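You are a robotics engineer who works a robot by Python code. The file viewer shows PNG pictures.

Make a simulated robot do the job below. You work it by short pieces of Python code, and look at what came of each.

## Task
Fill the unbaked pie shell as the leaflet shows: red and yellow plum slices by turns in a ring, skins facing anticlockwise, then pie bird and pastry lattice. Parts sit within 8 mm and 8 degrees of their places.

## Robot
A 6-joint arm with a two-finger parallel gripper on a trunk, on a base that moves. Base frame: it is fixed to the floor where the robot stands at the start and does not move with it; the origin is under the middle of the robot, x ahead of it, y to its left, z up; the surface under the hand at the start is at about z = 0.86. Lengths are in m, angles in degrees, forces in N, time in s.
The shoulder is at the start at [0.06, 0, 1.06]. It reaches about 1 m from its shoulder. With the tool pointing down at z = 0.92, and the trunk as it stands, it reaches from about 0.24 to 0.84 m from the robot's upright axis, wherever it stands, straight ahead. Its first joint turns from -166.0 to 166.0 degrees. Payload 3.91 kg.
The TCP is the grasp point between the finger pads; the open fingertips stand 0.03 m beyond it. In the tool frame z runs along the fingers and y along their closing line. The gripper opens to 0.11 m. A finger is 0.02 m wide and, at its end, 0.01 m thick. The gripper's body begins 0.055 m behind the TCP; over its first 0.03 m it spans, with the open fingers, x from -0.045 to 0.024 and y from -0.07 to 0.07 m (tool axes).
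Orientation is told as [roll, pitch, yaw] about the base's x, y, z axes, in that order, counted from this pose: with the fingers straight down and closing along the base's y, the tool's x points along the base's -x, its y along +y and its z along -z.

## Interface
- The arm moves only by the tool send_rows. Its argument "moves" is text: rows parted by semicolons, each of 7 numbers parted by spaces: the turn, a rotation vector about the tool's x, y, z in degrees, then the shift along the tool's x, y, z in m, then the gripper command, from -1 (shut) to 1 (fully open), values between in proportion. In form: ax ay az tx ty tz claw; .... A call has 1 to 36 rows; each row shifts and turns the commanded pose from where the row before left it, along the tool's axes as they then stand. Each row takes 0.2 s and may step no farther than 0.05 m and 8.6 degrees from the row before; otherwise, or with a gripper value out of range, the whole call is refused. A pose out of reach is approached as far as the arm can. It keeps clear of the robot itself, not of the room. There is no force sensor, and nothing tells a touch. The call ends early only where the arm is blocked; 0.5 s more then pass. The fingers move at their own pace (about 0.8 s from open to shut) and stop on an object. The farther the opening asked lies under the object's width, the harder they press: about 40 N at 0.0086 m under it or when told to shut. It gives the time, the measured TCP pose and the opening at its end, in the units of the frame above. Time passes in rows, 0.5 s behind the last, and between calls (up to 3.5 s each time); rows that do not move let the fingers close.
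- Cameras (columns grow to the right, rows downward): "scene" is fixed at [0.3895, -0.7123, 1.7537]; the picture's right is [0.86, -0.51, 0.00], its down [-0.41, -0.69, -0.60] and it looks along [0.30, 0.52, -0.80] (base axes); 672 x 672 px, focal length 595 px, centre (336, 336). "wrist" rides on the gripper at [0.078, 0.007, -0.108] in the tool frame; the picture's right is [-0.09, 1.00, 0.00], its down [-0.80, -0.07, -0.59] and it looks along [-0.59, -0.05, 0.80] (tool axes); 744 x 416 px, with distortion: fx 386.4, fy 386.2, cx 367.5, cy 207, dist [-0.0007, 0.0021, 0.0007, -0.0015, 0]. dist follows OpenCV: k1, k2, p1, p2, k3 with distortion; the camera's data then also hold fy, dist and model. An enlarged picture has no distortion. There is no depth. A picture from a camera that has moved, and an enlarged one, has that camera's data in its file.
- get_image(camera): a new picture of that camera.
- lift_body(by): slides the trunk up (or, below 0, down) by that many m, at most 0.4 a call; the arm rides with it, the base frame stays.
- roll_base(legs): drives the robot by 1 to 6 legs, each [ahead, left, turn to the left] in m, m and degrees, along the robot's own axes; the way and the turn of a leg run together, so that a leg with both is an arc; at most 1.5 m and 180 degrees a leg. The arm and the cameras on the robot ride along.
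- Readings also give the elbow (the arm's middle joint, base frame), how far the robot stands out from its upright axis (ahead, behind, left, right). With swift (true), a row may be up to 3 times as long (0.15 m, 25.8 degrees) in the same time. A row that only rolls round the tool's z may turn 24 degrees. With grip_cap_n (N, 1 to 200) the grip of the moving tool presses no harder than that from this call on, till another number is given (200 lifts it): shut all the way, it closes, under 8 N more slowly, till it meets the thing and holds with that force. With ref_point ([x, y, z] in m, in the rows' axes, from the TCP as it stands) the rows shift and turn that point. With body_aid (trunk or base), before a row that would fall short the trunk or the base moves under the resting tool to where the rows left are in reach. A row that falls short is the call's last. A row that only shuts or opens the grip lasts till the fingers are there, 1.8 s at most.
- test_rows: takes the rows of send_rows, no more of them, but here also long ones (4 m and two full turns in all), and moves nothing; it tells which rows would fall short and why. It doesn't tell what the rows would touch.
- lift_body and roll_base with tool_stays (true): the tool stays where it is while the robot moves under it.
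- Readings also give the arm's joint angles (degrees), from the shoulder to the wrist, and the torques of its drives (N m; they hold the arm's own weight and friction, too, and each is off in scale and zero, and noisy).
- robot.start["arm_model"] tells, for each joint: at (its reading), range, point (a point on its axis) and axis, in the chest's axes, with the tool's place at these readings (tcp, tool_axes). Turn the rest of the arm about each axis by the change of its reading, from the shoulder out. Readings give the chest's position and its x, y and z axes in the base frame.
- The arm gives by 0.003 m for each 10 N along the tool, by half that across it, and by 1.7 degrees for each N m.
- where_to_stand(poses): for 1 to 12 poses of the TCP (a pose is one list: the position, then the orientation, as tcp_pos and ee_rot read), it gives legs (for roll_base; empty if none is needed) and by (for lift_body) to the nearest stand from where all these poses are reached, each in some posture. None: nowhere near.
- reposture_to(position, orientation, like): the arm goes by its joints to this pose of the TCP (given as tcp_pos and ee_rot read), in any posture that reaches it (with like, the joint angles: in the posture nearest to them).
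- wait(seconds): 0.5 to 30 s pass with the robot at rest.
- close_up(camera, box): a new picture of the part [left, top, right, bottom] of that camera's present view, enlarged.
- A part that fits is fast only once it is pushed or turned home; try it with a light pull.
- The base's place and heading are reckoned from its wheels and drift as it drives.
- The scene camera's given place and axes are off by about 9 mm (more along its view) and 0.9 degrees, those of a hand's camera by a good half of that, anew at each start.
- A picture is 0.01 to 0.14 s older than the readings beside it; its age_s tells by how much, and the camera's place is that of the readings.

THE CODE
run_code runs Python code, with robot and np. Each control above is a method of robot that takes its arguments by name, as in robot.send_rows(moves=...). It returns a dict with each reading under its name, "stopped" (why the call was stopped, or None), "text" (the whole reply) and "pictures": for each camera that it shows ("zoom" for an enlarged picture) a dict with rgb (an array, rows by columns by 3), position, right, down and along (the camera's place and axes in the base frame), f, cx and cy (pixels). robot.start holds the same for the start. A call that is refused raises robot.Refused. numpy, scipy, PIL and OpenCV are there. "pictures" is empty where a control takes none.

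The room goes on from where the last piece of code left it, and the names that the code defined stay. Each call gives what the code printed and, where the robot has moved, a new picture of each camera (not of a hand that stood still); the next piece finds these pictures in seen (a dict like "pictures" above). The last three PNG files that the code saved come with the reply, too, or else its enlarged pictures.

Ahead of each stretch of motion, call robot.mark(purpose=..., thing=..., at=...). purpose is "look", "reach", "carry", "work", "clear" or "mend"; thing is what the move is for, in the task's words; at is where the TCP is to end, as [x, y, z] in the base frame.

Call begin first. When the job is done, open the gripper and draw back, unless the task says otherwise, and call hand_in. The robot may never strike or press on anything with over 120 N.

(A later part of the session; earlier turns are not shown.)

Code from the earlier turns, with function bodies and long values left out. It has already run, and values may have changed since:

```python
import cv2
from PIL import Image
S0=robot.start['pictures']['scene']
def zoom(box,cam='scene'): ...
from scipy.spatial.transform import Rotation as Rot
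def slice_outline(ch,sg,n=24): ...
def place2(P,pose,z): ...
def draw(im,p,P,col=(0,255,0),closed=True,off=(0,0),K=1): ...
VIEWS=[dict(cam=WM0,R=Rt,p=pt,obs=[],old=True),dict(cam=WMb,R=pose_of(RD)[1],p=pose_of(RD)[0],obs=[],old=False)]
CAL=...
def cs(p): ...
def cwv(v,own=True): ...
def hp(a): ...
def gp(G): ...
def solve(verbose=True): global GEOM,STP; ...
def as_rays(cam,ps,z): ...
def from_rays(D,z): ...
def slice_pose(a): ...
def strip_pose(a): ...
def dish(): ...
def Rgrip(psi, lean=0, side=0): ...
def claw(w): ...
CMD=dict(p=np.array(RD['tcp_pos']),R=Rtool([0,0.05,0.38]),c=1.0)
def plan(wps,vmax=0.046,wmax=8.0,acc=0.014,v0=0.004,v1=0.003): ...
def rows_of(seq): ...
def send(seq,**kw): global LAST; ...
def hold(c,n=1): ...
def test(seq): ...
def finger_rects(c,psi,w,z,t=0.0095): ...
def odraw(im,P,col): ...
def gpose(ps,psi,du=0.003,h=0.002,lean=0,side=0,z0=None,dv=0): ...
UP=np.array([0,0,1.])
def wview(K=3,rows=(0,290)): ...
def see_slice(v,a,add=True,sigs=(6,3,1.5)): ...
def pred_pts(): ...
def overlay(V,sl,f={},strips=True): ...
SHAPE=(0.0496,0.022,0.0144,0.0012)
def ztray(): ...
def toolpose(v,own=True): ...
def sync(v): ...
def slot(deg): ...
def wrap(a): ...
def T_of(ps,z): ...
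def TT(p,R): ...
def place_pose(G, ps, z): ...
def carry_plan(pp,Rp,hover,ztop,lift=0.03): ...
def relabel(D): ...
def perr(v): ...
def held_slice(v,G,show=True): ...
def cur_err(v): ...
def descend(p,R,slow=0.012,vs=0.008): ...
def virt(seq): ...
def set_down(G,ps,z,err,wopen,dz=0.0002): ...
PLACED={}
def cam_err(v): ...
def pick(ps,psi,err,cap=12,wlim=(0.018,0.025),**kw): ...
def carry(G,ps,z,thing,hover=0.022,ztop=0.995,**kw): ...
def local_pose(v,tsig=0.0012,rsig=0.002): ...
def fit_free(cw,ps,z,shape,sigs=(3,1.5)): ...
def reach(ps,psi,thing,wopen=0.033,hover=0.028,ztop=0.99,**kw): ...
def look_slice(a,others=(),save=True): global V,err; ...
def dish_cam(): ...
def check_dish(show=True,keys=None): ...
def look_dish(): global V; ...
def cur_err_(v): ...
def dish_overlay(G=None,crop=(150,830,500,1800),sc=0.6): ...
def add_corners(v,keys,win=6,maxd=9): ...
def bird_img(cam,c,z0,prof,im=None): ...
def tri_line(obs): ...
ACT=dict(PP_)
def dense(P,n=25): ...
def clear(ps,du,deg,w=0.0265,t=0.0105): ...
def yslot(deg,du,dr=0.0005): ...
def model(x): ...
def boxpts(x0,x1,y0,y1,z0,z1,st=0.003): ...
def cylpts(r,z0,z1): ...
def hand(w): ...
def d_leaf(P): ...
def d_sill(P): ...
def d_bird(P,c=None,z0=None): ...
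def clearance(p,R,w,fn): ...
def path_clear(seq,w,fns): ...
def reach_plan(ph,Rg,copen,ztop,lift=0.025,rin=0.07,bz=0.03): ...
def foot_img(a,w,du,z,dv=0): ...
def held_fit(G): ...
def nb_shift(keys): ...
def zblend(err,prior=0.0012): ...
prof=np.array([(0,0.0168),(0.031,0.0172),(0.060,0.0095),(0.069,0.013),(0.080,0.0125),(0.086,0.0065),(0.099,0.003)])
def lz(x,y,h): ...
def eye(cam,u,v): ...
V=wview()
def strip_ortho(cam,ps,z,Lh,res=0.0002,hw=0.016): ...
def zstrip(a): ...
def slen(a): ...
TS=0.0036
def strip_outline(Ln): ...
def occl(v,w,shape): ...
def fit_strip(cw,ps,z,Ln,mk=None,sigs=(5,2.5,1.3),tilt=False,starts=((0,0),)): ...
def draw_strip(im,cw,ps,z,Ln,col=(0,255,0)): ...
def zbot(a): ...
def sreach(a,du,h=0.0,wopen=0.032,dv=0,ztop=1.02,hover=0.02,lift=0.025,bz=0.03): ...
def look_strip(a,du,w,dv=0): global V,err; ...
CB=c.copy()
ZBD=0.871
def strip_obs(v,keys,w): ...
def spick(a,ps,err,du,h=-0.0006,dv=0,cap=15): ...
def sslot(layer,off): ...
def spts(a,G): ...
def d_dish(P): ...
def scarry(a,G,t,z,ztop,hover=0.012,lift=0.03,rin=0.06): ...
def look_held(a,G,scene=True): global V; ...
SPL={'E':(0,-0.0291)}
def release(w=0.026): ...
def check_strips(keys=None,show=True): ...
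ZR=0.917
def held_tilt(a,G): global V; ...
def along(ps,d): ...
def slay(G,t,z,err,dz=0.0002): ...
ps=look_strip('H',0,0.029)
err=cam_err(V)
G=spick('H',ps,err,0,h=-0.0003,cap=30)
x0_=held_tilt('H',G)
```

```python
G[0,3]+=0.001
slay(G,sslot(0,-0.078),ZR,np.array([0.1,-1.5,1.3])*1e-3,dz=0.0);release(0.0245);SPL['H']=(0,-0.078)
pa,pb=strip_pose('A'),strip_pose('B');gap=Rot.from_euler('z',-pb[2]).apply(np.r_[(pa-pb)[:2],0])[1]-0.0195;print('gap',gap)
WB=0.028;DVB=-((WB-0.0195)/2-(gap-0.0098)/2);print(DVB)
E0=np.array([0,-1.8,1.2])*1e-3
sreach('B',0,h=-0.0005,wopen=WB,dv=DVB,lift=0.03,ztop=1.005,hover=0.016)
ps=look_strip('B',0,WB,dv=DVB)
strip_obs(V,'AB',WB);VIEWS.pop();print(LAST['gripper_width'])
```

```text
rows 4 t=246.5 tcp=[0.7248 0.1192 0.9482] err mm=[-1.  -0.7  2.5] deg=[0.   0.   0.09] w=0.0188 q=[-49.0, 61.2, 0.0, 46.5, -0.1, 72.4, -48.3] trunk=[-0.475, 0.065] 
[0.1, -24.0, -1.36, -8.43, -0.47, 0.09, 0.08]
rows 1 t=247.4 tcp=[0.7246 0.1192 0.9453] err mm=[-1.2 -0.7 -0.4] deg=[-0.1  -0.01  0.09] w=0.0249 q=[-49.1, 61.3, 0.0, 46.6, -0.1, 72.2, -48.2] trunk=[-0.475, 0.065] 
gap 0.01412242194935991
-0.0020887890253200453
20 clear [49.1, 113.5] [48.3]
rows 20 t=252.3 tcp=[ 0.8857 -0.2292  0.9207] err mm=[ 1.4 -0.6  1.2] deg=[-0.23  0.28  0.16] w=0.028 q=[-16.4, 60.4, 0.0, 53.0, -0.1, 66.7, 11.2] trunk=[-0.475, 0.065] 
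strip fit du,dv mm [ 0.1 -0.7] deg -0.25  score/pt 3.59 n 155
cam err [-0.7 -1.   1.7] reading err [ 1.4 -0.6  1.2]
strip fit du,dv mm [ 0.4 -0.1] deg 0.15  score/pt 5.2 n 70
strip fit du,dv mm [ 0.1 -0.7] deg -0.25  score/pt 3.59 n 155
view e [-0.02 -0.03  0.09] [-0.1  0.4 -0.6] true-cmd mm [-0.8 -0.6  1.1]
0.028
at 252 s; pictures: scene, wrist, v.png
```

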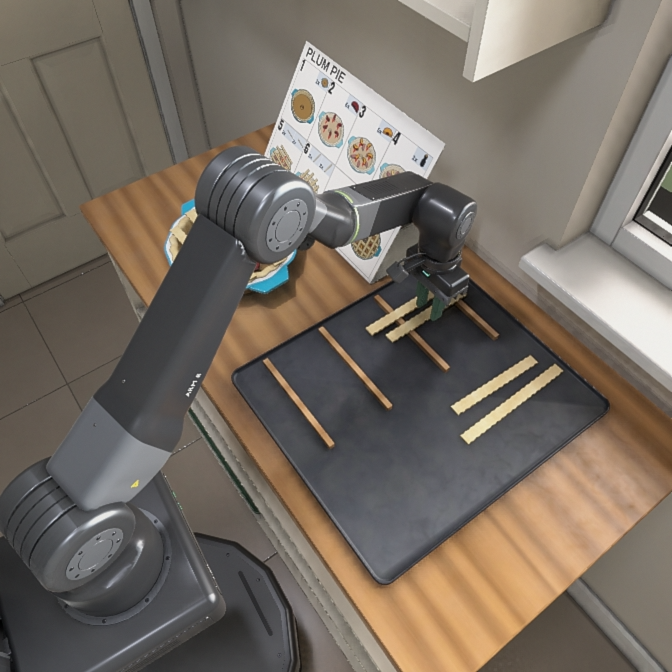

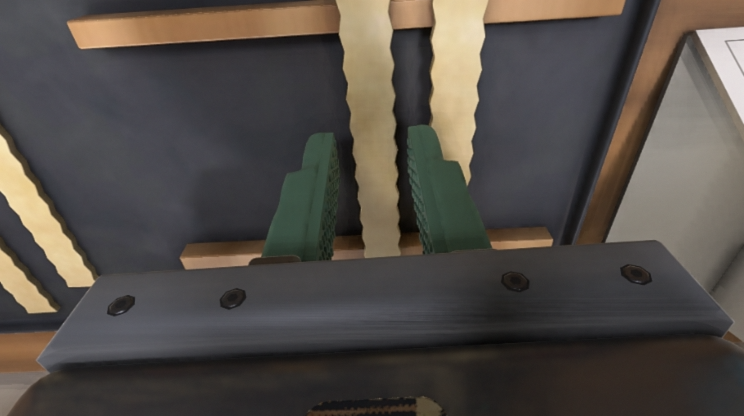

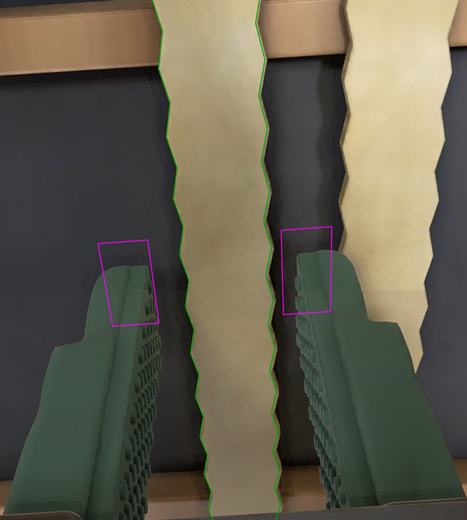

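```python
def scarry(a,G,t,z,ztop,hover=0.012,lift=0.03,rin=0.06,via=None,dry=False):
    pp,Rp=place_pose(G,t,z);ph=pp-E0+UP*hover;p0=CMD['p']
    A=np.r_[p0[:2],ztop];b=np.r_[ph[:2],ztop]
    w=[dict(p=p0+UP*lift*0.8,R=CMD['R'],v=0.02),dict(p=A,r=ztop-p0[2]-lift*0.8,r2=0.08)]
    if via is not None: w.append(dict(p=np.r_[via,ztop],r=0.1))
    w+=[dict(p=b,R=Rp,r=rin,r2=(b[2]-ph[2])*(0.5 if rin<0.03 else 1),kt=0.4),dict(p=ph)]
    seq=plan(w,vmax=0.042,acc=0.012)
    S=spts(a,G);fb=lambda P:d_bird(P,CB,ZBD)
    mid=[((s0[0]+s1[0])/2,s1[1],0) for s0,s1 in zip(seq[:-1],seq[1:])]+[((s0[0]+s1[0])/2,s1[1],0) for s0,s1 in zip(seq[:-2],seq[2:])]
    sc=[round(min(float(fn(p+E0+S@R.T).min()) for p,R,_ in seq+mid)*1e3,1) for fn in (d_leaf,d_sill,fb,d_dish)];hc=path_clear(seq+mid,0.019,[d_leaf,d_sill,fb]);tt=test(seq)
    print(len(seq),'strip clear (leaf,sill,bird,dish)',sc,'hand',hc,tt)
    ok=tt=='every row is in reach' and min(sc[:2]+hc[:2])>15 and sc[2]>4 and hc[2]>4 and sc[3]>hover*1e3-2
    if dry: return ok
    assert ok
    robot.mark(purpose='carry',thing='pastry strip',at=pp.tolist());send(seq)
err=cam_err(V);err[2]=0.0012
G=spick('B',strip_pose('B'),err,0,h=-0.0005,dv=DVB,cap=30)
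x0_=held_tilt('B',G);assert x0_[3]>-0.8
ZTOP=ZR+TS
scarry('B',G,sslot(1,0.078),ZR+TS,1.025,hover=0.012,lift=0.025,rin=0.035,via=(0.73,-0.13))
hs=look_held('B',G)
_=check_strips(show=False)
```

```text
rows 5 t=254.1 tcp=[ 0.8857 -0.2321  0.9041] err mm=[ 0.7 -2.3  0.6] deg=[-0.13  0.29  0.16] w=0.019 q=[-16.2, 61.7, 0.0, 53.0, 0.0, 65.4, 10.9] trunk=[-0.475, 0.065] 
[2.22, -23.85, -1.29, -9.14, -0.66, 0.08, -0.02]
strip fit du,dv mm [-0.6 -0.1] deg -0.28  score/pt 3.96 n 101
strip fit du,dv mm [-1.4  0.1] deg -0.26 dz 2.0 tilt -1.26 score/pt 4.46 n 101
22 strip clear (leaf,sill,bird,dish) [60.0, 70.3, 26.7, 12.0] hand [78.1, 112.9, 26.2] every row is in reach
rows 22 t=258.9 tcp=[0.6366 0.1849 0.9629] err mm=[-1.8 -1.3  2. ] deg=[-0.13  0.19 -0.11] w=0.019 q=[-58.3, 59.0, 0.0, 48.3, 0.0, 72.8, 51.2] trunk=[-0.475, 0.065] 
fill matches 1 wrist-scene mm [-1.69  0.17  0.  ]
strip fit du,dv mm [-1.3  0. ] deg -0.32 dz 1.9 tilt -1.62 score/pt 2.54 n 102
cam err [-2.8 -1.   2.6] reading err [-1.8 -1.3  2. ]
E strip fit du,dv mm [-2.6  0.4] deg 0.15  score/pt 4.28 n 330
D strip fit du,dv mm [-0.8  0.5] deg -0.4  score/pt 4.63 n 330
C strip fit du,dv mm [-0.6 -1. ] deg -0.1  score/pt 4.25 n 266
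H strip fit du,dv mm [-0.2 -0.1] deg 0.05  score/pt 4.38 n 266
at 259 s; pictures: scene, wrist, v.png
```

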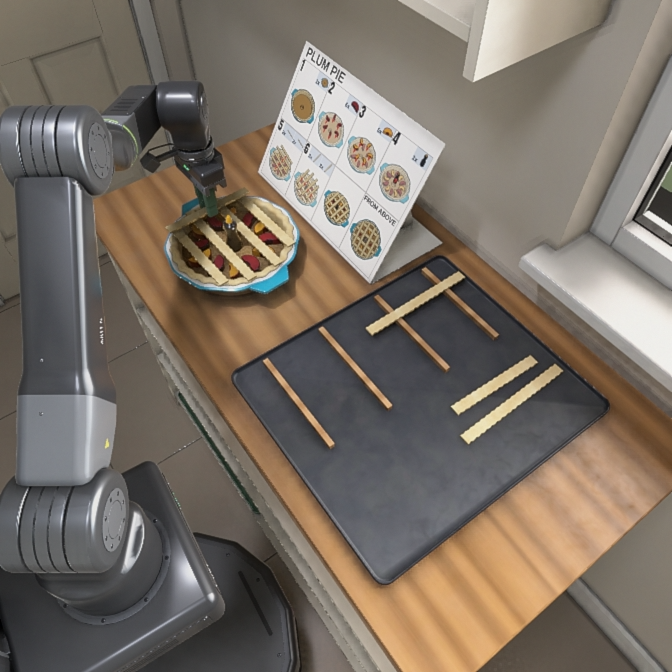

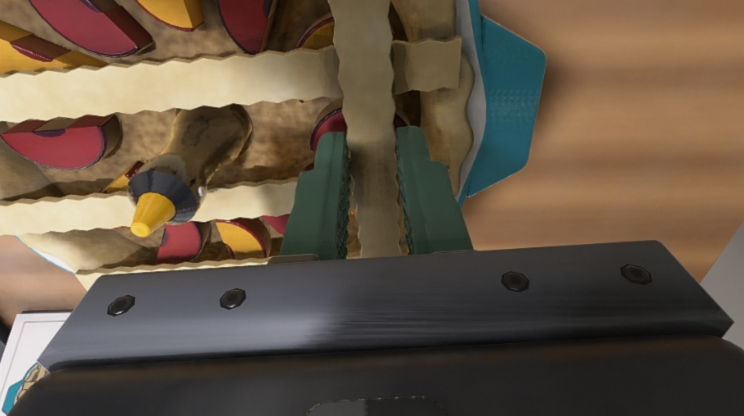

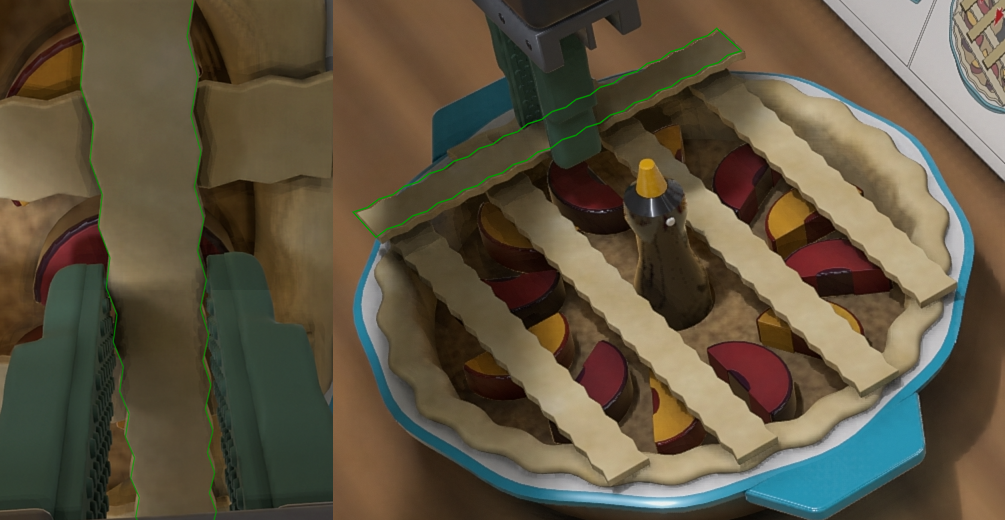

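```python
G[0,3]+=0.0006
slay(G,sslot(1,0.078),ZR+TS,np.array([-1.5,-1.3,1.7])*1e-3,dz=-0.0003);release(0.0245);SPL['B']=(1,0.078)
DU=-0.0275
ps=strip_pose('A');pg,Rg=gpose(ps,np.degrees(ps[2]),du=DU,h=0,z0=zbot('A'))
seq=reach_plan(pg+UP*0.018-E0,Rg,claw(0.030),1.03,lift=0.045,bz=0.06,rin=0.06);pc=path_clear(seq,0.03,[d_leaf,d_sill,lambda P:d_bird(P,CB,ZBD)]);t=test(seq);print(pc,t)
assert min(pc)>14 and t=='every row is in reach'
robot.mark(purpose='reach',thing='pastry strip',at=pg.tolist());send(seq)
ps=look_strip('A',DU,0.030)
```

```text
rows 4 t=259.8 tcp=[0.6412 0.1845 0.9522] err mm=[ 0.7 -1.3  4.1] deg=[-0.14  0.28 -0.11] w=0.019 q=[-58.1, 60.0, 0.0, 48.2, 0.1, 71.8, 50.9] trunk=[-0.475, 0.065] 
[2.16, -23.6, -1.34, -9.0, -0.77, -0.04, 0.03]
rows 1 t=261.2 tcp=[0.6396 0.1845 0.9507] err mm=[-0.9 -1.3  2.6] deg=[0.09 0.11 0.19] w=0.0268 q=[-58.1, 59.9, 0.0, 48.7, 0.1, 71.1, 50.5] trunk=[-0.475, 0.065] 
[50.5, 137.3, 29.0] every row is in reach
rows 19 t=265.5 tcp=[ 0.8569 -0.1956  0.9225] err mm=[-0.8 -0.6  0.5] deg=[0.   0.   0.05] w=0.0301 q=[-19.9, 58.0, 0.0, 57.8, 0.0, 64.1, 15.1] trunk=[-0.475, 0.065] 
strip fit du,dv mm [0.3 0.6] deg -0.12  score/pt 3.95 n 160
cam err [-0.6  0.4 -0.1] reading err [-0.8 -0.6  0.5]
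at 266 s; pictures: scene, wrist, v.png
```

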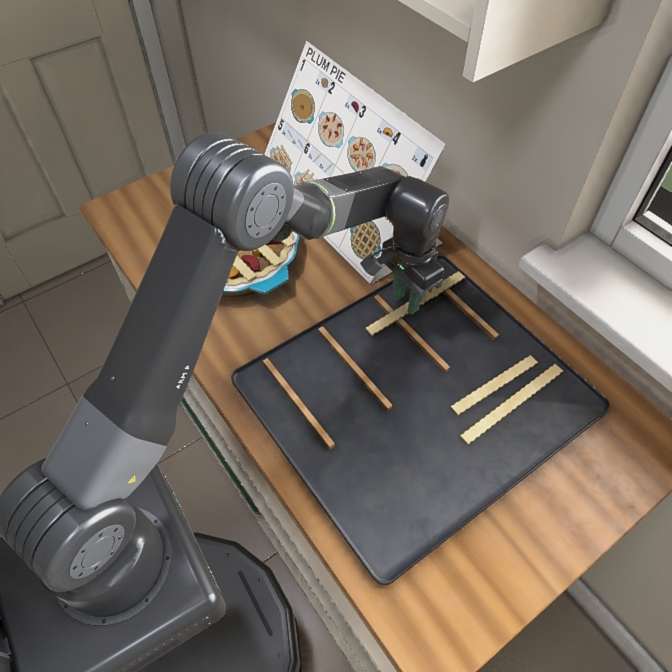

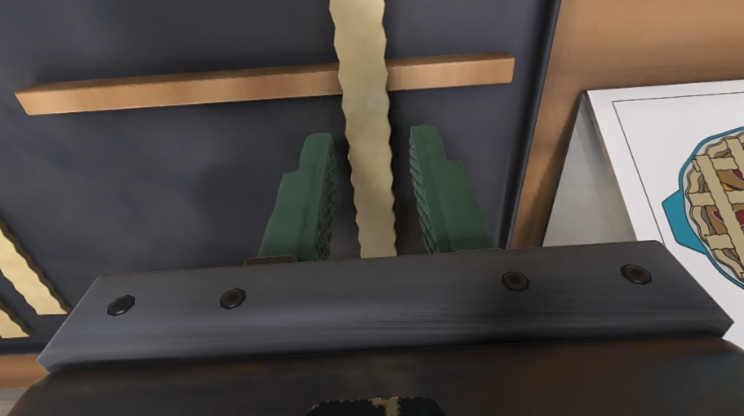

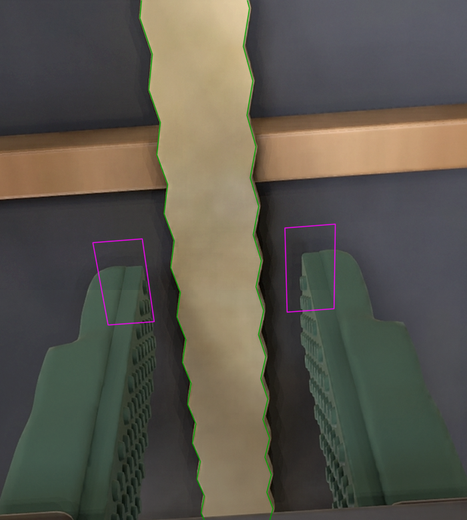

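```python
err=cam_err(V);err[2]=0.0004
G=spick('A',ps,err,DU-0.0005,h=0.0,cap=30)
x0_=held_tilt('A',G);assert x0_[3]>0.2
tA=along(sslot(1,0.0291),-0.001)
robot.mark(purpose='carry',thing='pastry strip',at=place_pose(G,tA,ZR+TS)[0].tolist())
send(plan([dict(p=CMD['p']+UP*0.012,v=0.006)],v1=0.006))
x1_=held_tilt('A',G);assert abs(x1_[4]-x0_[4])<2.0 and LAST['gripper_width']>0.017
G[0,3]-=0.5*x1_[0]*1e-3
scarry('A',G,tA,ZR+TS,1.03,hover=0.012,lift=0.015,rin=0.025,via=(0.69,-0.11))
hs=look_held('A',G)
_=check_strips(show=False)
```

```text
rows 5 t=267.4 tcp=[ 0.857  -0.1969  0.9074] err mm=[-1.  -0.3  2.6] deg=[-0.01  0.1   0.26] w=0.0189 q=[-19.8, 59.4, 0.0, 57.9, -0.1, 62.8, 15.0] trunk=[-0.475, 0.065] 
[1.32, -24.86, -1.47, -8.46, -0.74, 0.0, 0.0]
strip fit du,dv mm [-0.6 -0.1] deg 0.02  score/pt 3.61 n 103
strip fit du,dv mm [-1.2 -0. ] deg -0.11 dz 0.8 tilt -1.41 score/pt 4.1 n 103
rows 3 t=268.5 tcp=[ 0.859  -0.198   0.9186] err mm=[ 1.  -1.4  1.8] deg=[-0.01  0.1   0.26] w=0.0189 q=[-19.8, 58.4, 0.0, 57.6, -0.1, 64.1, 15.0] trunk=[-0.475, 0.065] 
strip fit du,dv mm [-0.6 -0.1] deg -0.01  score/pt 3.84 n 103
strip fit du,dv mm [-1.1 -0.2] deg -0.26 dz -0.1 tilt -2.11 score/pt 4.45 n 103
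20 strip clear (leaf,sill,bird,dish) [31.7, 45.1, 6.3, 12.0] hand [52.8, 137.2, 7.6] every row is in reach
rows 20 t=273.0 tcp=[0.6173 0.1321 0.9613] err mm=[ 0.7 -1.9 -0.1] deg=[ 0.07  0.21 -0.21] w=0.0189 q=[-57.4, 52.4, 0.0, 61.9, 0.2, 65.7, 50.3] trunk=[-0.475, 0.065] 
fill matches 1 wrist-scene mm [-1.15  0.41  0.  ]
strip fit du,dv mm [-1.   0.4] deg 0.19 dz 0.3 tilt -2.49 score/pt 2.78 n 102
cam err [-0.9 -1.1  0.2] reading err [ 0.7 -1.9 -0.1]
E strip fit du,dv mm [-2.6  0.4] deg 0.14  score/pt 3.49 n 330
D strip fit du,dv mm [-0.9  0.5] deg -0.35  score/pt 3.84 n 330
C strip fit du,dv mm [-0.6 -1. ] deg -0.09  score/pt 3.56 n 266
H strip fit du,dv mm [-0.1 -0.1] deg 0.05  score/pt 4.08 n 266
B strip fit du,dv mm [2.  1.2] deg 0.11  score/pt 2.83 n 266
at 273 s; pictures: scene, wrist, v.png
```

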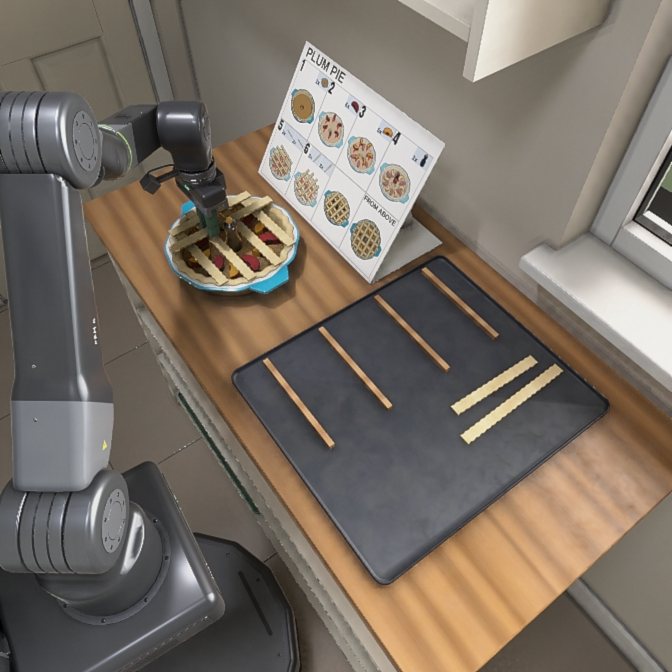

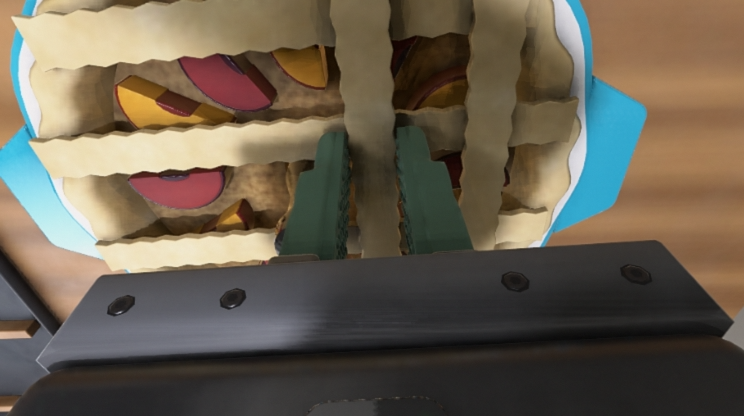

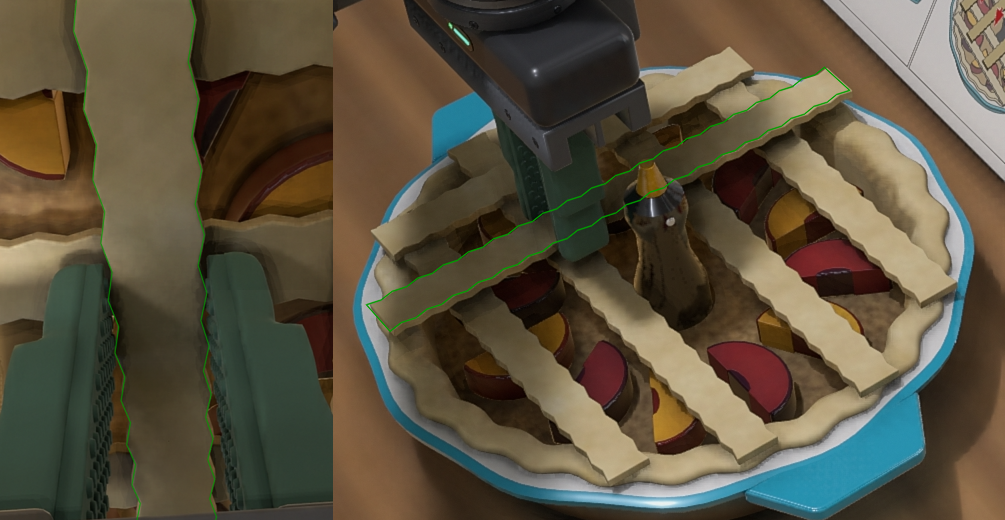

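```python
slay(G,tA,ZR+TS,np.array([0.2,-1.6,0.7])*1e-3,dz=0.0010);release(0.0245);SPL['A']=(1,0.0291)
ps=strip_pose('G');pg,Rg=gpose(ps,np.degrees(ps[2]),du=DU,h=0,z0=zbot('G'))
seq=reach_plan(pg+UP*0.018-E0,Rg,claw(0.029),1.03,lift=0.052,bz=0.04,rin=0.07);pc=path_clear(seq,0.026,[d_leaf,d_sill,lambda P:d_bird(P,CB,ZBD)]);t=test(seq)
print(pc,t,[path_clear([s_],0.026,[lambda P:d_bird(P,CB,ZBD)])[0] for s_ in seq[:9]])
assert min(pc[:2])>14 and pc[2]>3.5 and t=='every row is in reach'
robot.mark(purpose='reach',thing='pastry strip',at=pg.tolist());send(seq)
ps=look_strip('G',DU,0.029)
strip_obs(V,'GF',0.029);VIEWS.pop()
_=check_strips();print(LAST['joint torques'])
```

```text
rows 4 t=274.1 tcp=[0.6151 0.1326 0.9532] err mm=[-1.3 -1.2  2.3] deg=[-0.01  0.1   0.19] w=0.0189 q=[-57.5, 53.0, 0.0, 62.5, 0.1, 64.4, 50.0] trunk=[-0.475, 0.065] 
[1.26, -22.06, -1.68, -8.38, -0.42, 0.22, -0.02]
rows 1 t=274.8 tcp=[0.6151 0.1328 0.9531] err mm=[-1.3 -1.   2.2] deg=[0.09 0.11 0.29] w=0.0244 q=[-57.5, 53.0, 0.0, 62.5, 0.1, 64.5, 50.0] trunk=[-0.475, 0.065] 
[146.0, 141.7, 6.5] every row is in reach [6.5, 8.3, 16.4, 20.2, 25.8, 28.7, 48.3, 86.5, 126.0]
rows 23 t=280.0 tcp=[ 0.8754 -0.453   0.9126] err mm=[ 0.7 -0.5  2.6] deg=[ 0.01 -0.1   0.3 ] w=0.029 q=[3.2, 59.1, 0.0, 57.1, 0.1, 63.5, -8.8] trunk=[-0.475, 0.065] 
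strip fit du,dv mm [0.4 0. ] deg -0.04  score/pt 5.79 n 162
cam err [-0.8 -0.5  2.5] reading err [ 0.7 -0.5  2.6]
strip fit du,dv mm [0.4 0. ] deg -0.04  score/pt 5.79 n 162
strip fit du,dv mm [0.2 0.1] deg -0.06  score/pt 6.23 n 85
view e [ 0.01 -0.   -0.01] [-0.1 -0.1 -0.3] true-cmd mm [-1.  -0.6  2.1]
E strip fit du,dv mm [-2.2  0.5] deg 0.29  score/pt 2.89 n 330
D strip fit du,dv mm [-1.   0.3] deg -0.35  score/pt 4.25 n 330
C strip fit du,dv mm [-0.5 -1. ] deg -0.11  score/pt 4.92 n 266
H strip fit du,dv mm [ 0.2 -0.2] deg 0.18  score/pt 2.15 n 266
B strip fit du,dv mm [2.  1.1] deg 0.18  score/pt 5.09 n 266
A strip fit du,dv mm [-1.5  1.8] deg 0.32  score/pt 5.32 n 330
[1.61, -25.81, -1.9, -8.7, -0.78, 0.07, 0.05]
at 280 s; pictures: scene, wrist, v.png, d.png
```

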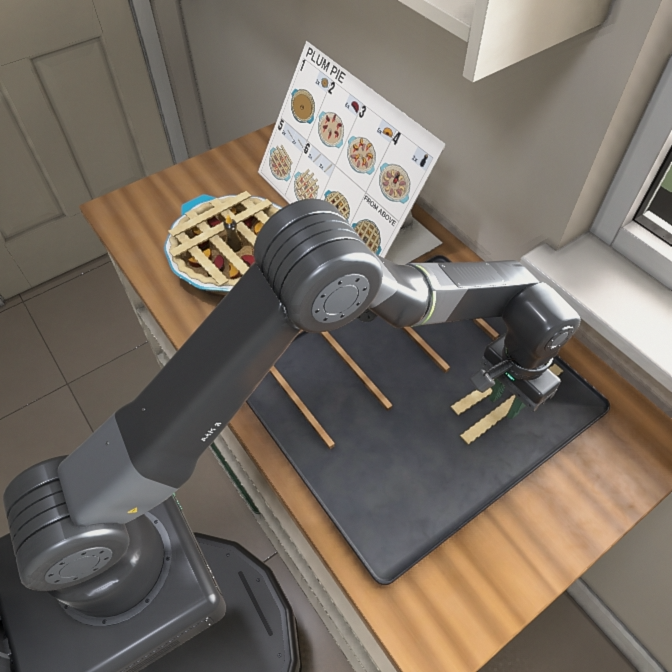

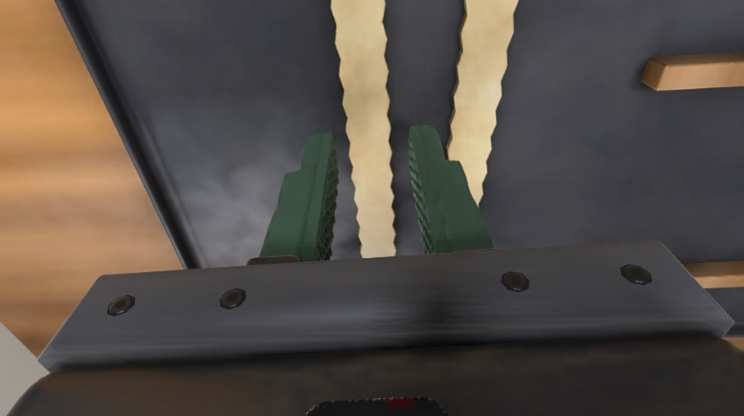

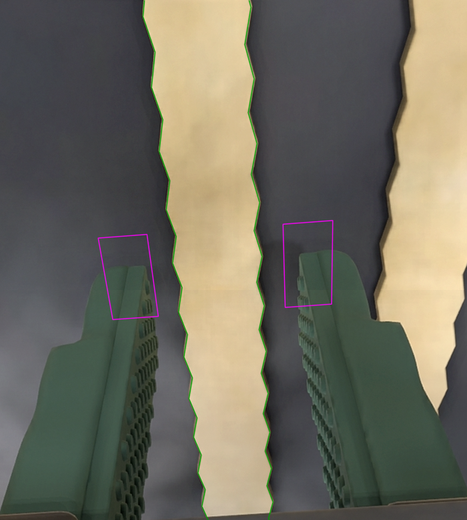

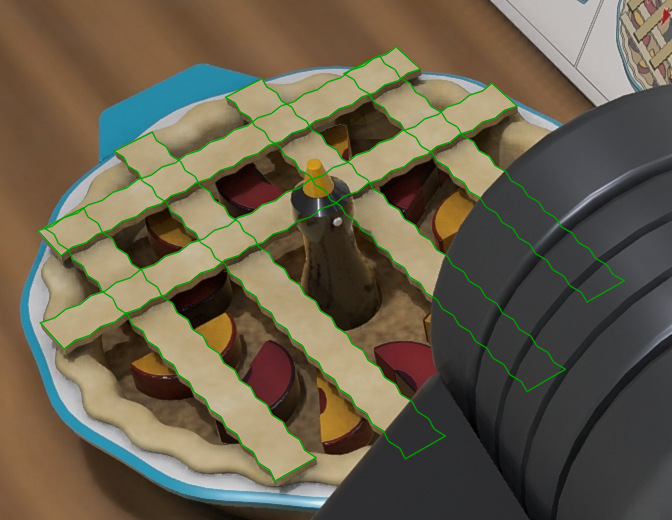

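```python
err=cam_err(V);err[2]=0.0017
G=spick('G',strip_pose('G'),err,DU-0.0005,h=-0.0002,cap=30)
x0_=held_tilt('G',G);assert x0_[3]>0.2
tG=along(sslot(1,-0.0291),-0.0005)
robot.mark(purpose='carry',thing='pastry strip',at=place_pose(G,tG,ZR+TS)[0].tolist())
send(plan([dict(p=CMD['p']+UP*0.012,v=0.006)],v1=0.006))
x1_=held_tilt('G',G);assert abs(x1_[4]-x0_[4])<2.0 and LAST['gripper_width']>0.017
G[0,3]-=0.5*x1_[0]*1e-3
ZTOP=ZR+2*TS-0.0036
scarry('G',G,tG,ZR+TS,1.0,hover=0.012,lift=0.015,rin=0.05,via=(0.69,-0.17))
hs=look_held('G',G)
```

```text
rows 5 t=281.9 tcp=[ 0.8741 -0.4552  0.8949] err mm=[-1.1 -1.4  3.6] deg=[ 0.01 -0.1   0.3 ] w=0.0189 q=[3.3, 60.7, 0.0, 57.3, 0.1, 61.9, -8.9] trunk=[-0.475, 0.065] 
[1.69, -24.75, -1.37, -9.22, -0.61, 0.13, -0.03]
strip fit du,dv mm [-0.1 -0.2] deg -0.42  score/pt 5.51 n 103
strip fit du,dv mm [-0.6 -0.2] deg -0.48 dz 0.7 tilt -1.15 score/pt 6.02 n 103
rows 3 t=283.0 tcp=[ 0.8746 -0.4547  0.9057] err mm=[-0.6 -0.9  2.4] deg=[ 0.01 -0.1   0.3 ] w=0.0189 q=[3.3, 59.8, 0.0, 57.1, 0.1, 63.1, -8.9] trunk=[-0.475, 0.065] 
strip fit du,dv mm [-0.1 -0.2] deg -0.42  score/pt 5.6 n 103
strip fit du,dv mm [-0.7 -0.2] deg -0.49 dz 0.8 tilt -1.20 score/pt 6.23 n 103
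21 strip clear (leaf,sill,bird,dish) [67.6, 50.9, 6.5, 12.0] hand [177.6, 141.3, 7.3] every row is in reach
rows 21 t=288.2 tcp=[0.6234 0.0764 0.9625] err mm=[-1.2  0.1  1.1] deg=[-0.31  0.06  0.19] w=0.0189 q=[-53.9, 47.9, 0.0, 70.7, -0.2, 61.5, 46.6] trunk=[-0.475, 0.065] 
strip fit du,dv mm [-0.5 -0.4] deg -0.74 dz 0.2 tilt -2.25 score/pt 3.32 n 102
cam err [-2.6 -0.8  1.3] reading err [-1.2  0.1  1.1]
at 288 s; pictures: scene, wrist, v.png
```

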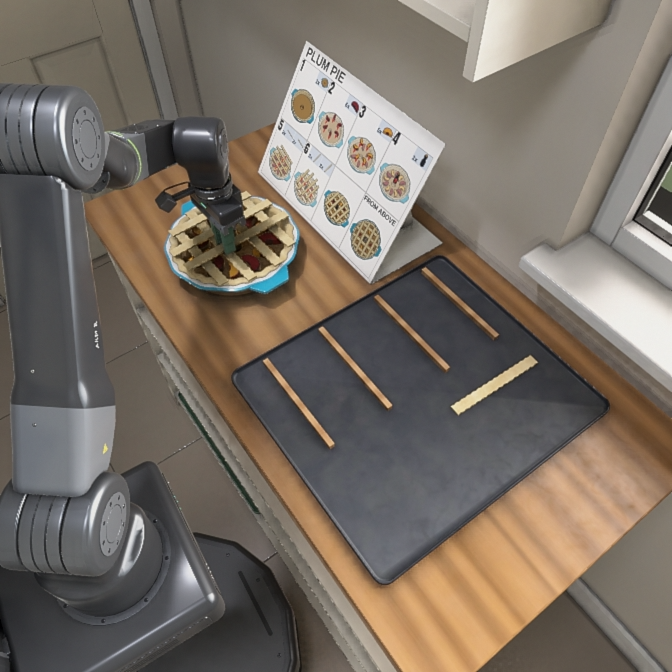

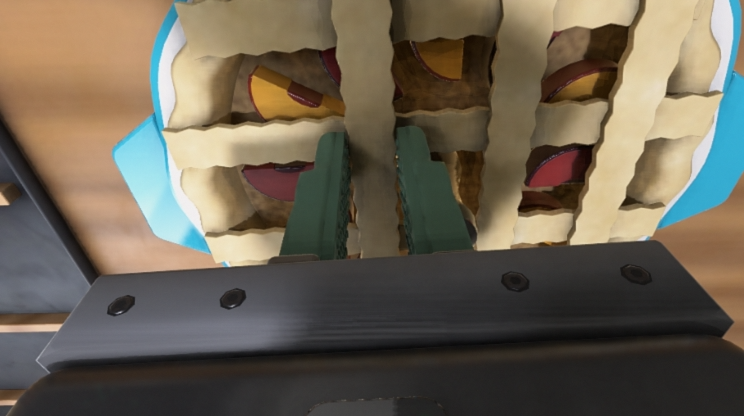

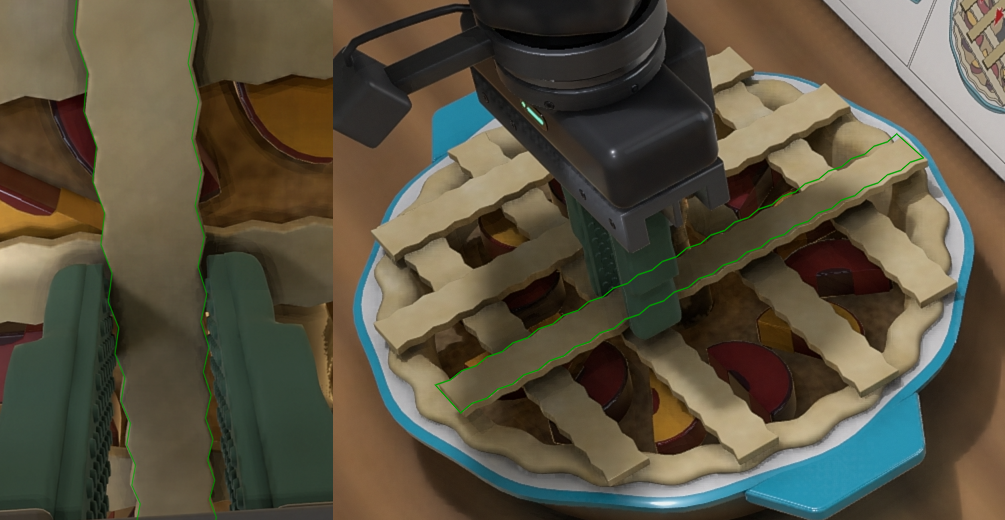

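```python
slay(G,tG,ZR+TS,np.array([-1.0,-0.7,1.3])*1e-3,dz=0.0009);release(0.0245);SPL['G']=(1,-0.0291)
ps=strip_pose('F');pg,Rg=gpose(ps,np.degrees(ps[2]),du=0,h=0,z0=zbot('F'))
seq=reach_plan(pg+UP*0.018-E0,Rg,claw(0.030),1.005,lift=0.035,bz=0.04,rin=0.07);pc=path_clear(seq,0.026,[d_leaf,d_sill,lambda P:d_bird(P,CB,ZBD)]);t=test(seq)
print(pc,t,[path_clear([s_],0.026,[lambda P:d_bird(P,CB,ZBD)])[0] for s_ in seq[:8]])
assert min(pc[:2])>14 and pc[2]>3.5 and t=='every row is in reach'
robot.mark(purpose='reach',thing='pastry strip',at=pg.tolist());send(seq)
ps=look_strip('F',0,0.030)
_=check_strips(show=False);print(LAST['joint torques'])
```

```text
rows 4 t=289.1 tcp=[0.6232 0.0736 0.9531] err mm=[-2.4 -1.6  2.9] deg=[-0.21  0.07  0.19] w=0.0189 q=[-53.7, 48.7, 0.0, 71.2, -0.2, 60.1, 46.4] trunk=[-0.475, 0.065] 
[2.01, -21.12, -1.26, -7.51, -0.45, 0.29, 0.0]
rows 1 t=289.9 tcp=[0.6233 0.0737 0.953 ] err mm=[-2.3 -1.5  2.8] deg=[-0.21  0.07  0.19] w=0.0246 q=[-53.7, 48.7, 0.0, 71.2, -0.1, 60.1, 46.3] trunk=[-0.475, 0.065] 
[122.8, 112.7, 5.7] every row is in reach [5.7, 6.1, 11.4, 19.9, 42.0, 77.7, 118.1, 158.6]
rows 20 t=294.9 tcp=[ 0.8999 -0.405   0.9113] err mm=[0.4 0.8 1.3] deg=[ 0.21 -0.29  0.13] w=0.03 q=[-1.0, 61.5, 0.0, 52.3, 0.1, 65.9, -1.4] trunk=[-0.475, 0.065] 
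strip fit du,dv mm [0.7 0.1] deg -0.05  score/pt 5.5 n 159
cam err [-0.3  0.4  1. ] reading err [0.4 0.8 1.3]
E strip fit du,dv mm [-2.   0.4] deg 0.36  score/pt 2.5 n 330
D strip fit du,dv mm [1.2 0.3] deg -0.35  score/pt 3.5 n 330
C strip fit du,dv mm [-0.4 -1. ] deg -0.1  score/pt 4.3 n 266
H strip fit du,dv mm [ 0.3 -0. ] deg -0.03  score/pt 1.75 n 266
B strip fit du,dv mm [2.  1.1] deg 0.18  score/pt 5.08 n 266
A strip fit du,dv mm [-1.4  1.8] deg 0.33  score/pt 5.34 n 330
G strip fit du,dv mm [-0.2  0.1] deg -0.09  score/pt 3.78 n 330
[1.39, -25.25, -1.54, -9.43, -0.79, 0.19, 0.07]
at 295 s; pictures: scene, wrist, v.png
```

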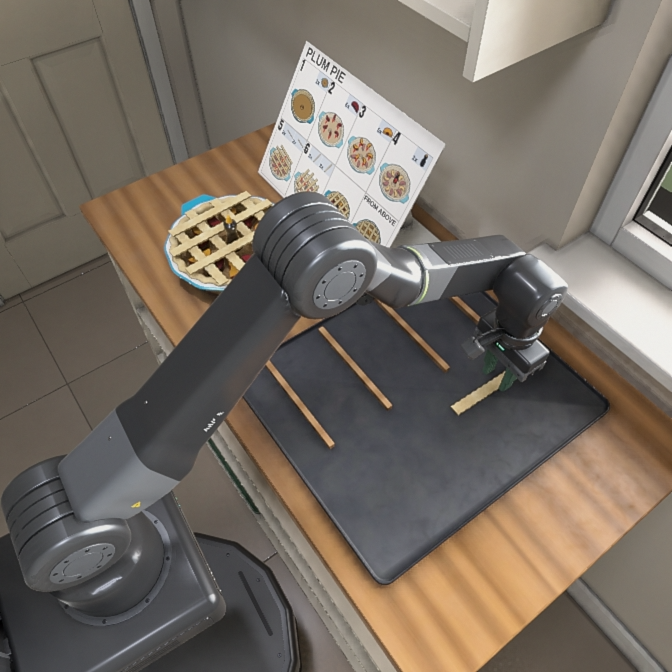

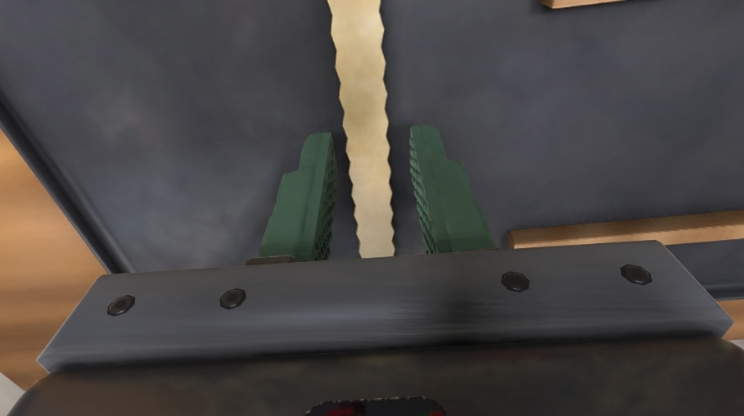

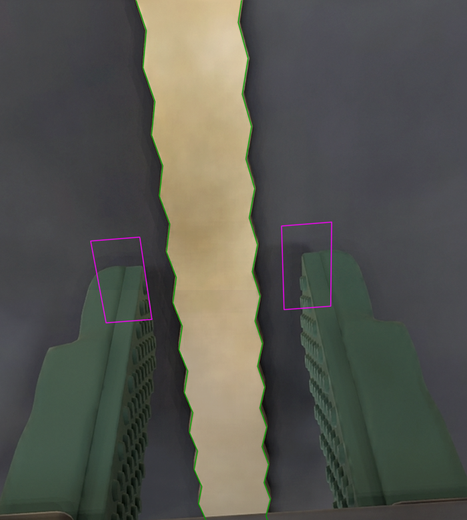

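```python
err=cam_err(V);err[2]=0.0013
G=spick('F',ps,err,0,h=-0.0003,cap=30)
x0_=held_tilt('F',G);assert x0_[3]>0.0
G[0,3]-=0.5*x0_[0]*1e-3
scarry('F',G,sslot(1,-0.078),ZR+TS,0.995,hover=0.012,lift=0.025,rin=0.05,via=(0.72,-0.18))
hs=look_held('F',G)
```

```text
rows 5 t=296.8 tcp=[ 0.9002 -0.4079  0.8941] err mm=[-0.3 -0.   2.5] deg=[0.   0.   0.18] w=0.0191 q=[-0.8, 63.1, 0.0, 52.2, 0.0, 64.6, -1.5] trunk=[-0.475, 0.065] 
[0.41, -23.94, -1.7, -8.41, -0.45, 0.03, 0.07]
strip fit du,dv mm [0.1 0. ] deg -0.21  score/pt 5.15 n 105
strip fit du,dv mm [-0.6  0. ] deg -0.3 dz 1.4 tilt -1.02 score/pt 5.65 n 105
20 strip clear (leaf,sill,bird,dish) [86.9, 73.2, 55.4, 12.0] hand [152.7, 111.9, 40.5] every row is in reach
rows 20 t=301.7 tcp=[0.6597 0.0317 0.963 ] err mm=[0.4 0.1 1.6] deg=[0.   0.   0.39] w=0.0191 q=[-48.3, 47.3, 0.0, 71.9, 0.0, 60.7, 40.8] trunk=[-0.475, 0.065] 
strip fit du,dv mm [-0.5 -0. ] deg -0.49 dz 1.5 tilt -2.23 score/pt 3.27 n 104
cam err [-0.5  0.1  0.1] reading err [0.4 0.1 1.6]
at 302 s; pictures: scene, wrist, v.png
```

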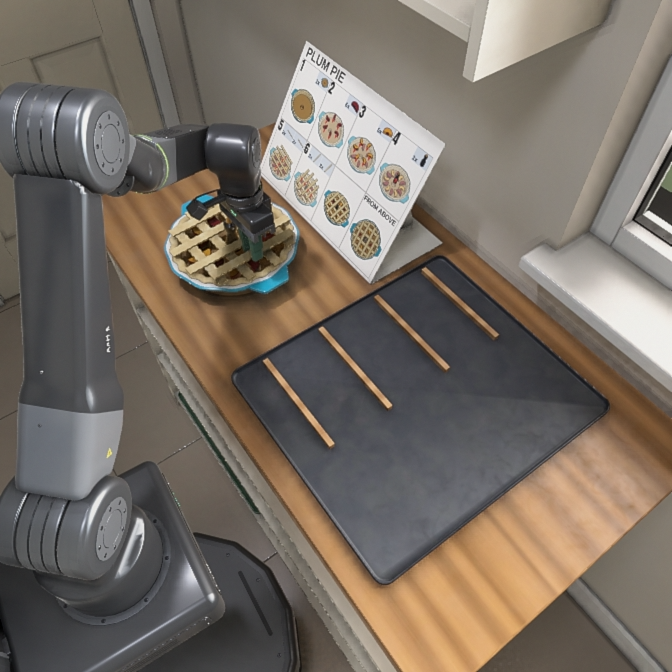

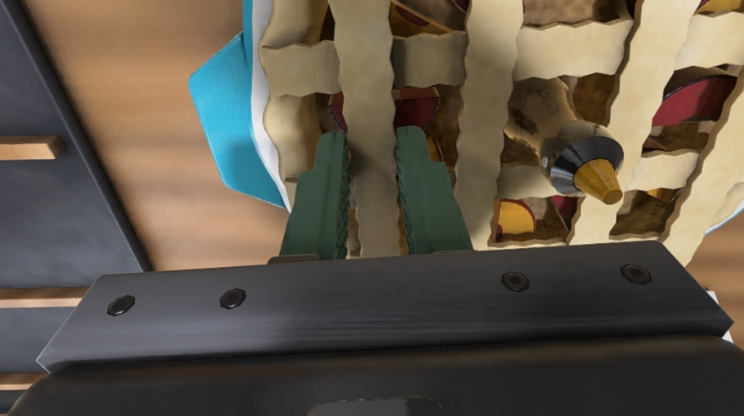

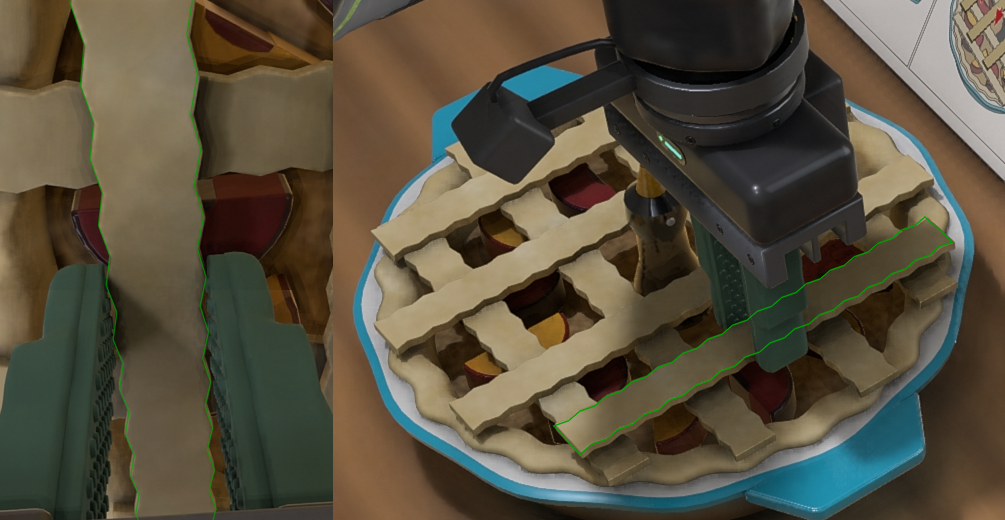

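```python
slay(G,sslot(1,-0.078),ZR+TS,np.array([0.0,-0.3,1.0])*1e-3,dz=0.0006);SPL['F']=(1,-0.078)
pe=np.array([0.50,0.09,1.12]);Re=Rgrip(7.7)
robot.mark(purpose='clear',thing='pastry strip',at=pe.tolist());send(hold(claw(0.0245)))
p0=CMD['p'].copy()
seq=plan([dict(p=p0+UP*0.03,R=CMD['R'],v=0.02),dict(p=p0+UP*0.12,r=0.06,r2=0.08),dict(p=pe,R=Re)])
seq=[(p,R,CMD['c'] if p[2]<p0[2]+0.075 else 1.0) for p,R,c_ in seq]
print(test(seq),[path_clear([s_],0.0245 if s_[2]<0 else 0.11,[lambda P:d_bird(P,CB,ZBD)])[0] for s_ in seq])
send(seq)
_=check_strips()
```

```text
rows 4 t=302.8 tcp=[0.6578 0.0308 0.9518] err mm=[-1.5  0.7  1.6] deg=[ 0.01 -0.1   0.39] w=0.0191 q=[-48.4, 47.9, 0.0, 72.7, 0.0, 59.2, 40.9] trunk=[-0.475, 0.065] 
[1.25, -19.34, -1.57, -8.4, -0.67, -0.07, -0.07]
rows 1 t=303.6 tcp=[0.658  0.0308 0.9513] err mm=[-1.3  0.7  1.1] deg=[-0.09 -0.11  0.39] w=0.025 q=[-48.4, 48.1, 0.0, 72.7, 0.0, 59.2, 40.8] trunk=[-0.475, 0.065] 
every row is in reach [39.1, 44.1, 49.5, 37.4, 64.9, 93.4, 122.7, 149.5, 170.6, 184.7, 190.4]
rows 11 t=306.3 tcp=[0.4969 0.0886 1.1213] err mm=[-3.1 -1.4  1.3] deg=[-0.06 -0.31  0.1 ] w=0.1099 q=[-66.2, 30.2, 0.0, 72.9, -0.3, 76.8, 58.8] trunk=[-0.475, 0.065] 
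E strip fit du,dv mm [-2.5  0.5] deg 0.26  score/pt 3.91 n 330
D strip fit du,dv mm [0.9 0.3] deg -0.37  score/pt 3.83 n 330
C strip fit du,dv mm [-0.6 -1.1] deg -0.1  score/pt 2.88 n 266
H strip fit du,dv mm [-0.1 -0.1] deg 0.1  score/pt 3.47 n 266
B strip fit du,dv mm [2.  1.1] deg 0.18  score/pt 5.1 n 266
A strip fit du,dv mm [-1.4  1.8] deg 0.36  score/pt 4.53 n 330
G strip fit du,dv mm [-0. -0.] deg -0.13  score/pt 4.98 n 330
F strip fit du,dv mm [-0.7  1.5] deg 0.13  score/pt 5.54 n 266
at 306 s; pictures: scene, wrist, d.png
```

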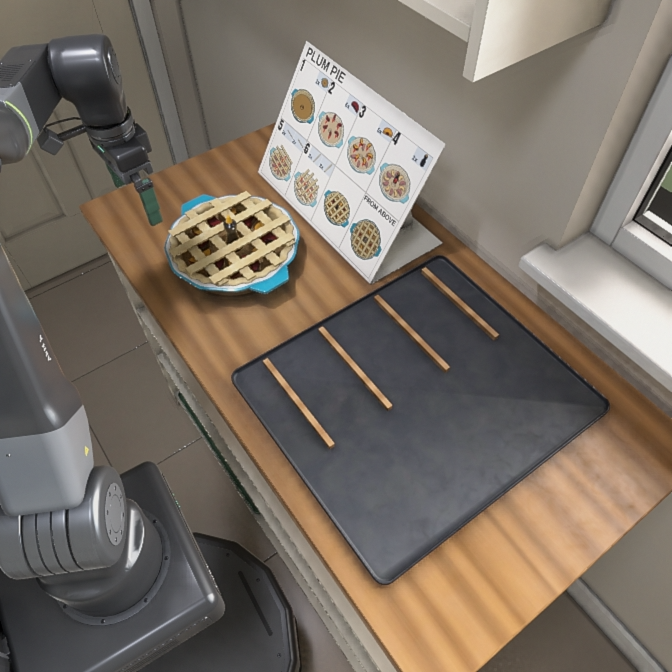

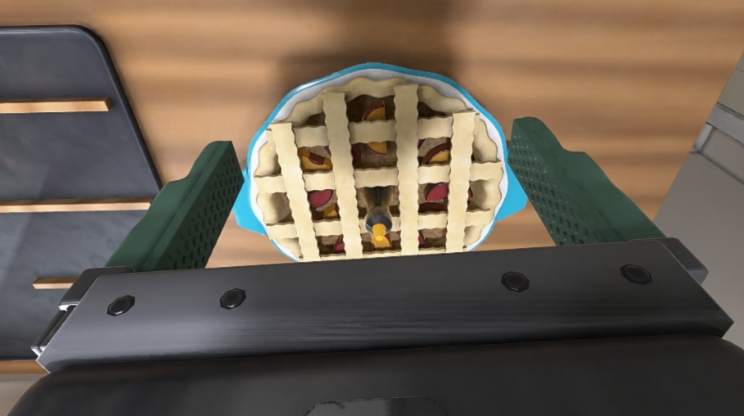

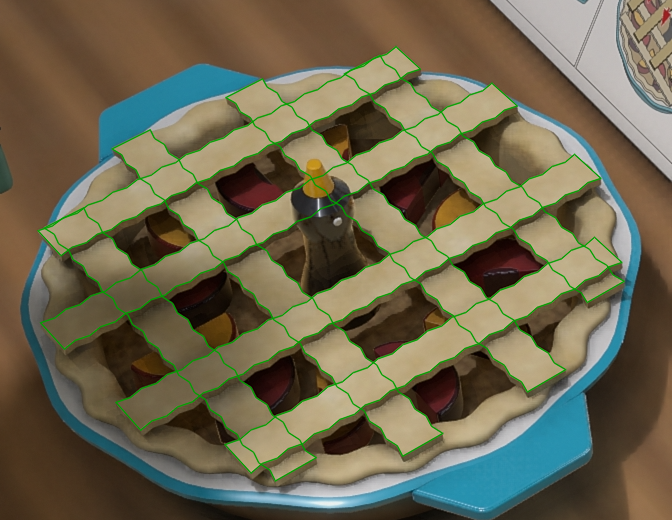

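```python
V=wview();zw=zoom([240,55,520,275],'wrist');vv=dict(V);vv['cam']=zw;cz=cwv(vv)
zs=cs(zoom([160,172,306,318]));c,phi=dish();o=slice_outline(*SHAPE[:2])
def ov(cam):
    im=(255*(cam['rgb']/255.)**0.7).astype(np.uint8)
    for a in PLACED: draw(im,cam,place2(o,ACT[a],CAL['z']['fill']+SHAPE[2]),(0,255,255))
    return bird_img(cam,c,0.871,prof[[4,6]],im)
Image.fromarray(np.hstack([cv2.resize(ov(cz)[:,110:640],None,fx=520/417,fy=520/417)[:520],ov(zs)[60:580]])).save('v.png')
now=robot.get_image(camera='scene')['pictures']['scene']['rgb'].astype(np.float32).mean(2);was=S0['rgb'].astype(np.float32).mean(2)
for nm,(x0,y0,x1,y1) in dict(handleR=(250,276,295,298),handleL=(178,190,200,206),leaflet=(300,50,440,200),tray=(225,345,300,400),tray2=(350,550,420,590)).items():
    a=was[y0:y1,x0:x1];b=now[y0-4:y1+4,x0-4:x1+4];mt=cv2.matchTemplate(b,a,cv2.TM_CCOEFF_NORMED);print(nm,np.array(np.unravel_index(mt.argmax(),mt.shape))-4,round(float(mt.max()),2))
for a,d in PLACED.items():
    q=place2(np.array([[0.0702,0.0005]]),[c[0],c[1],np.radians(phi+d)],0)[0];print(a,d,round(np.linalg.norm(ACT[a][:2]-q[:2])*1e3,1),'mm',round(wrap(np.degrees(ACT[a][2])-phi-d),1),'deg',end='; ')
```

```text
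handleR [0 0] 0.99
handleL [0 0] 1.0
leaflet [0 0] 1.0
tray [0 0] 0.54
tray2 [0 0] 1.0
R2 0 3.1 mm 0.2 deg; R3 120 3.5 mm 0.6 deg; R1 60 1.9 mm 0.7 deg; R5 240 1.8 mm -2.0 deg; R4 300 1.9 mm -0.4 deg; R6 180 1.3 mm 0.2 deg; Y3 90 1.5 mm 0.5 deg; Y2 210 1.2 mm 0.3 deg; Y1 330 2.1 mm 0.4 deg; Y6 270 2.2 mm 0.1 deg; Y5 30 4.3 mm 0.2 deg; Y4 150 1.0 mm 0.0 deg;
at 306 s; pictures: v.png
```

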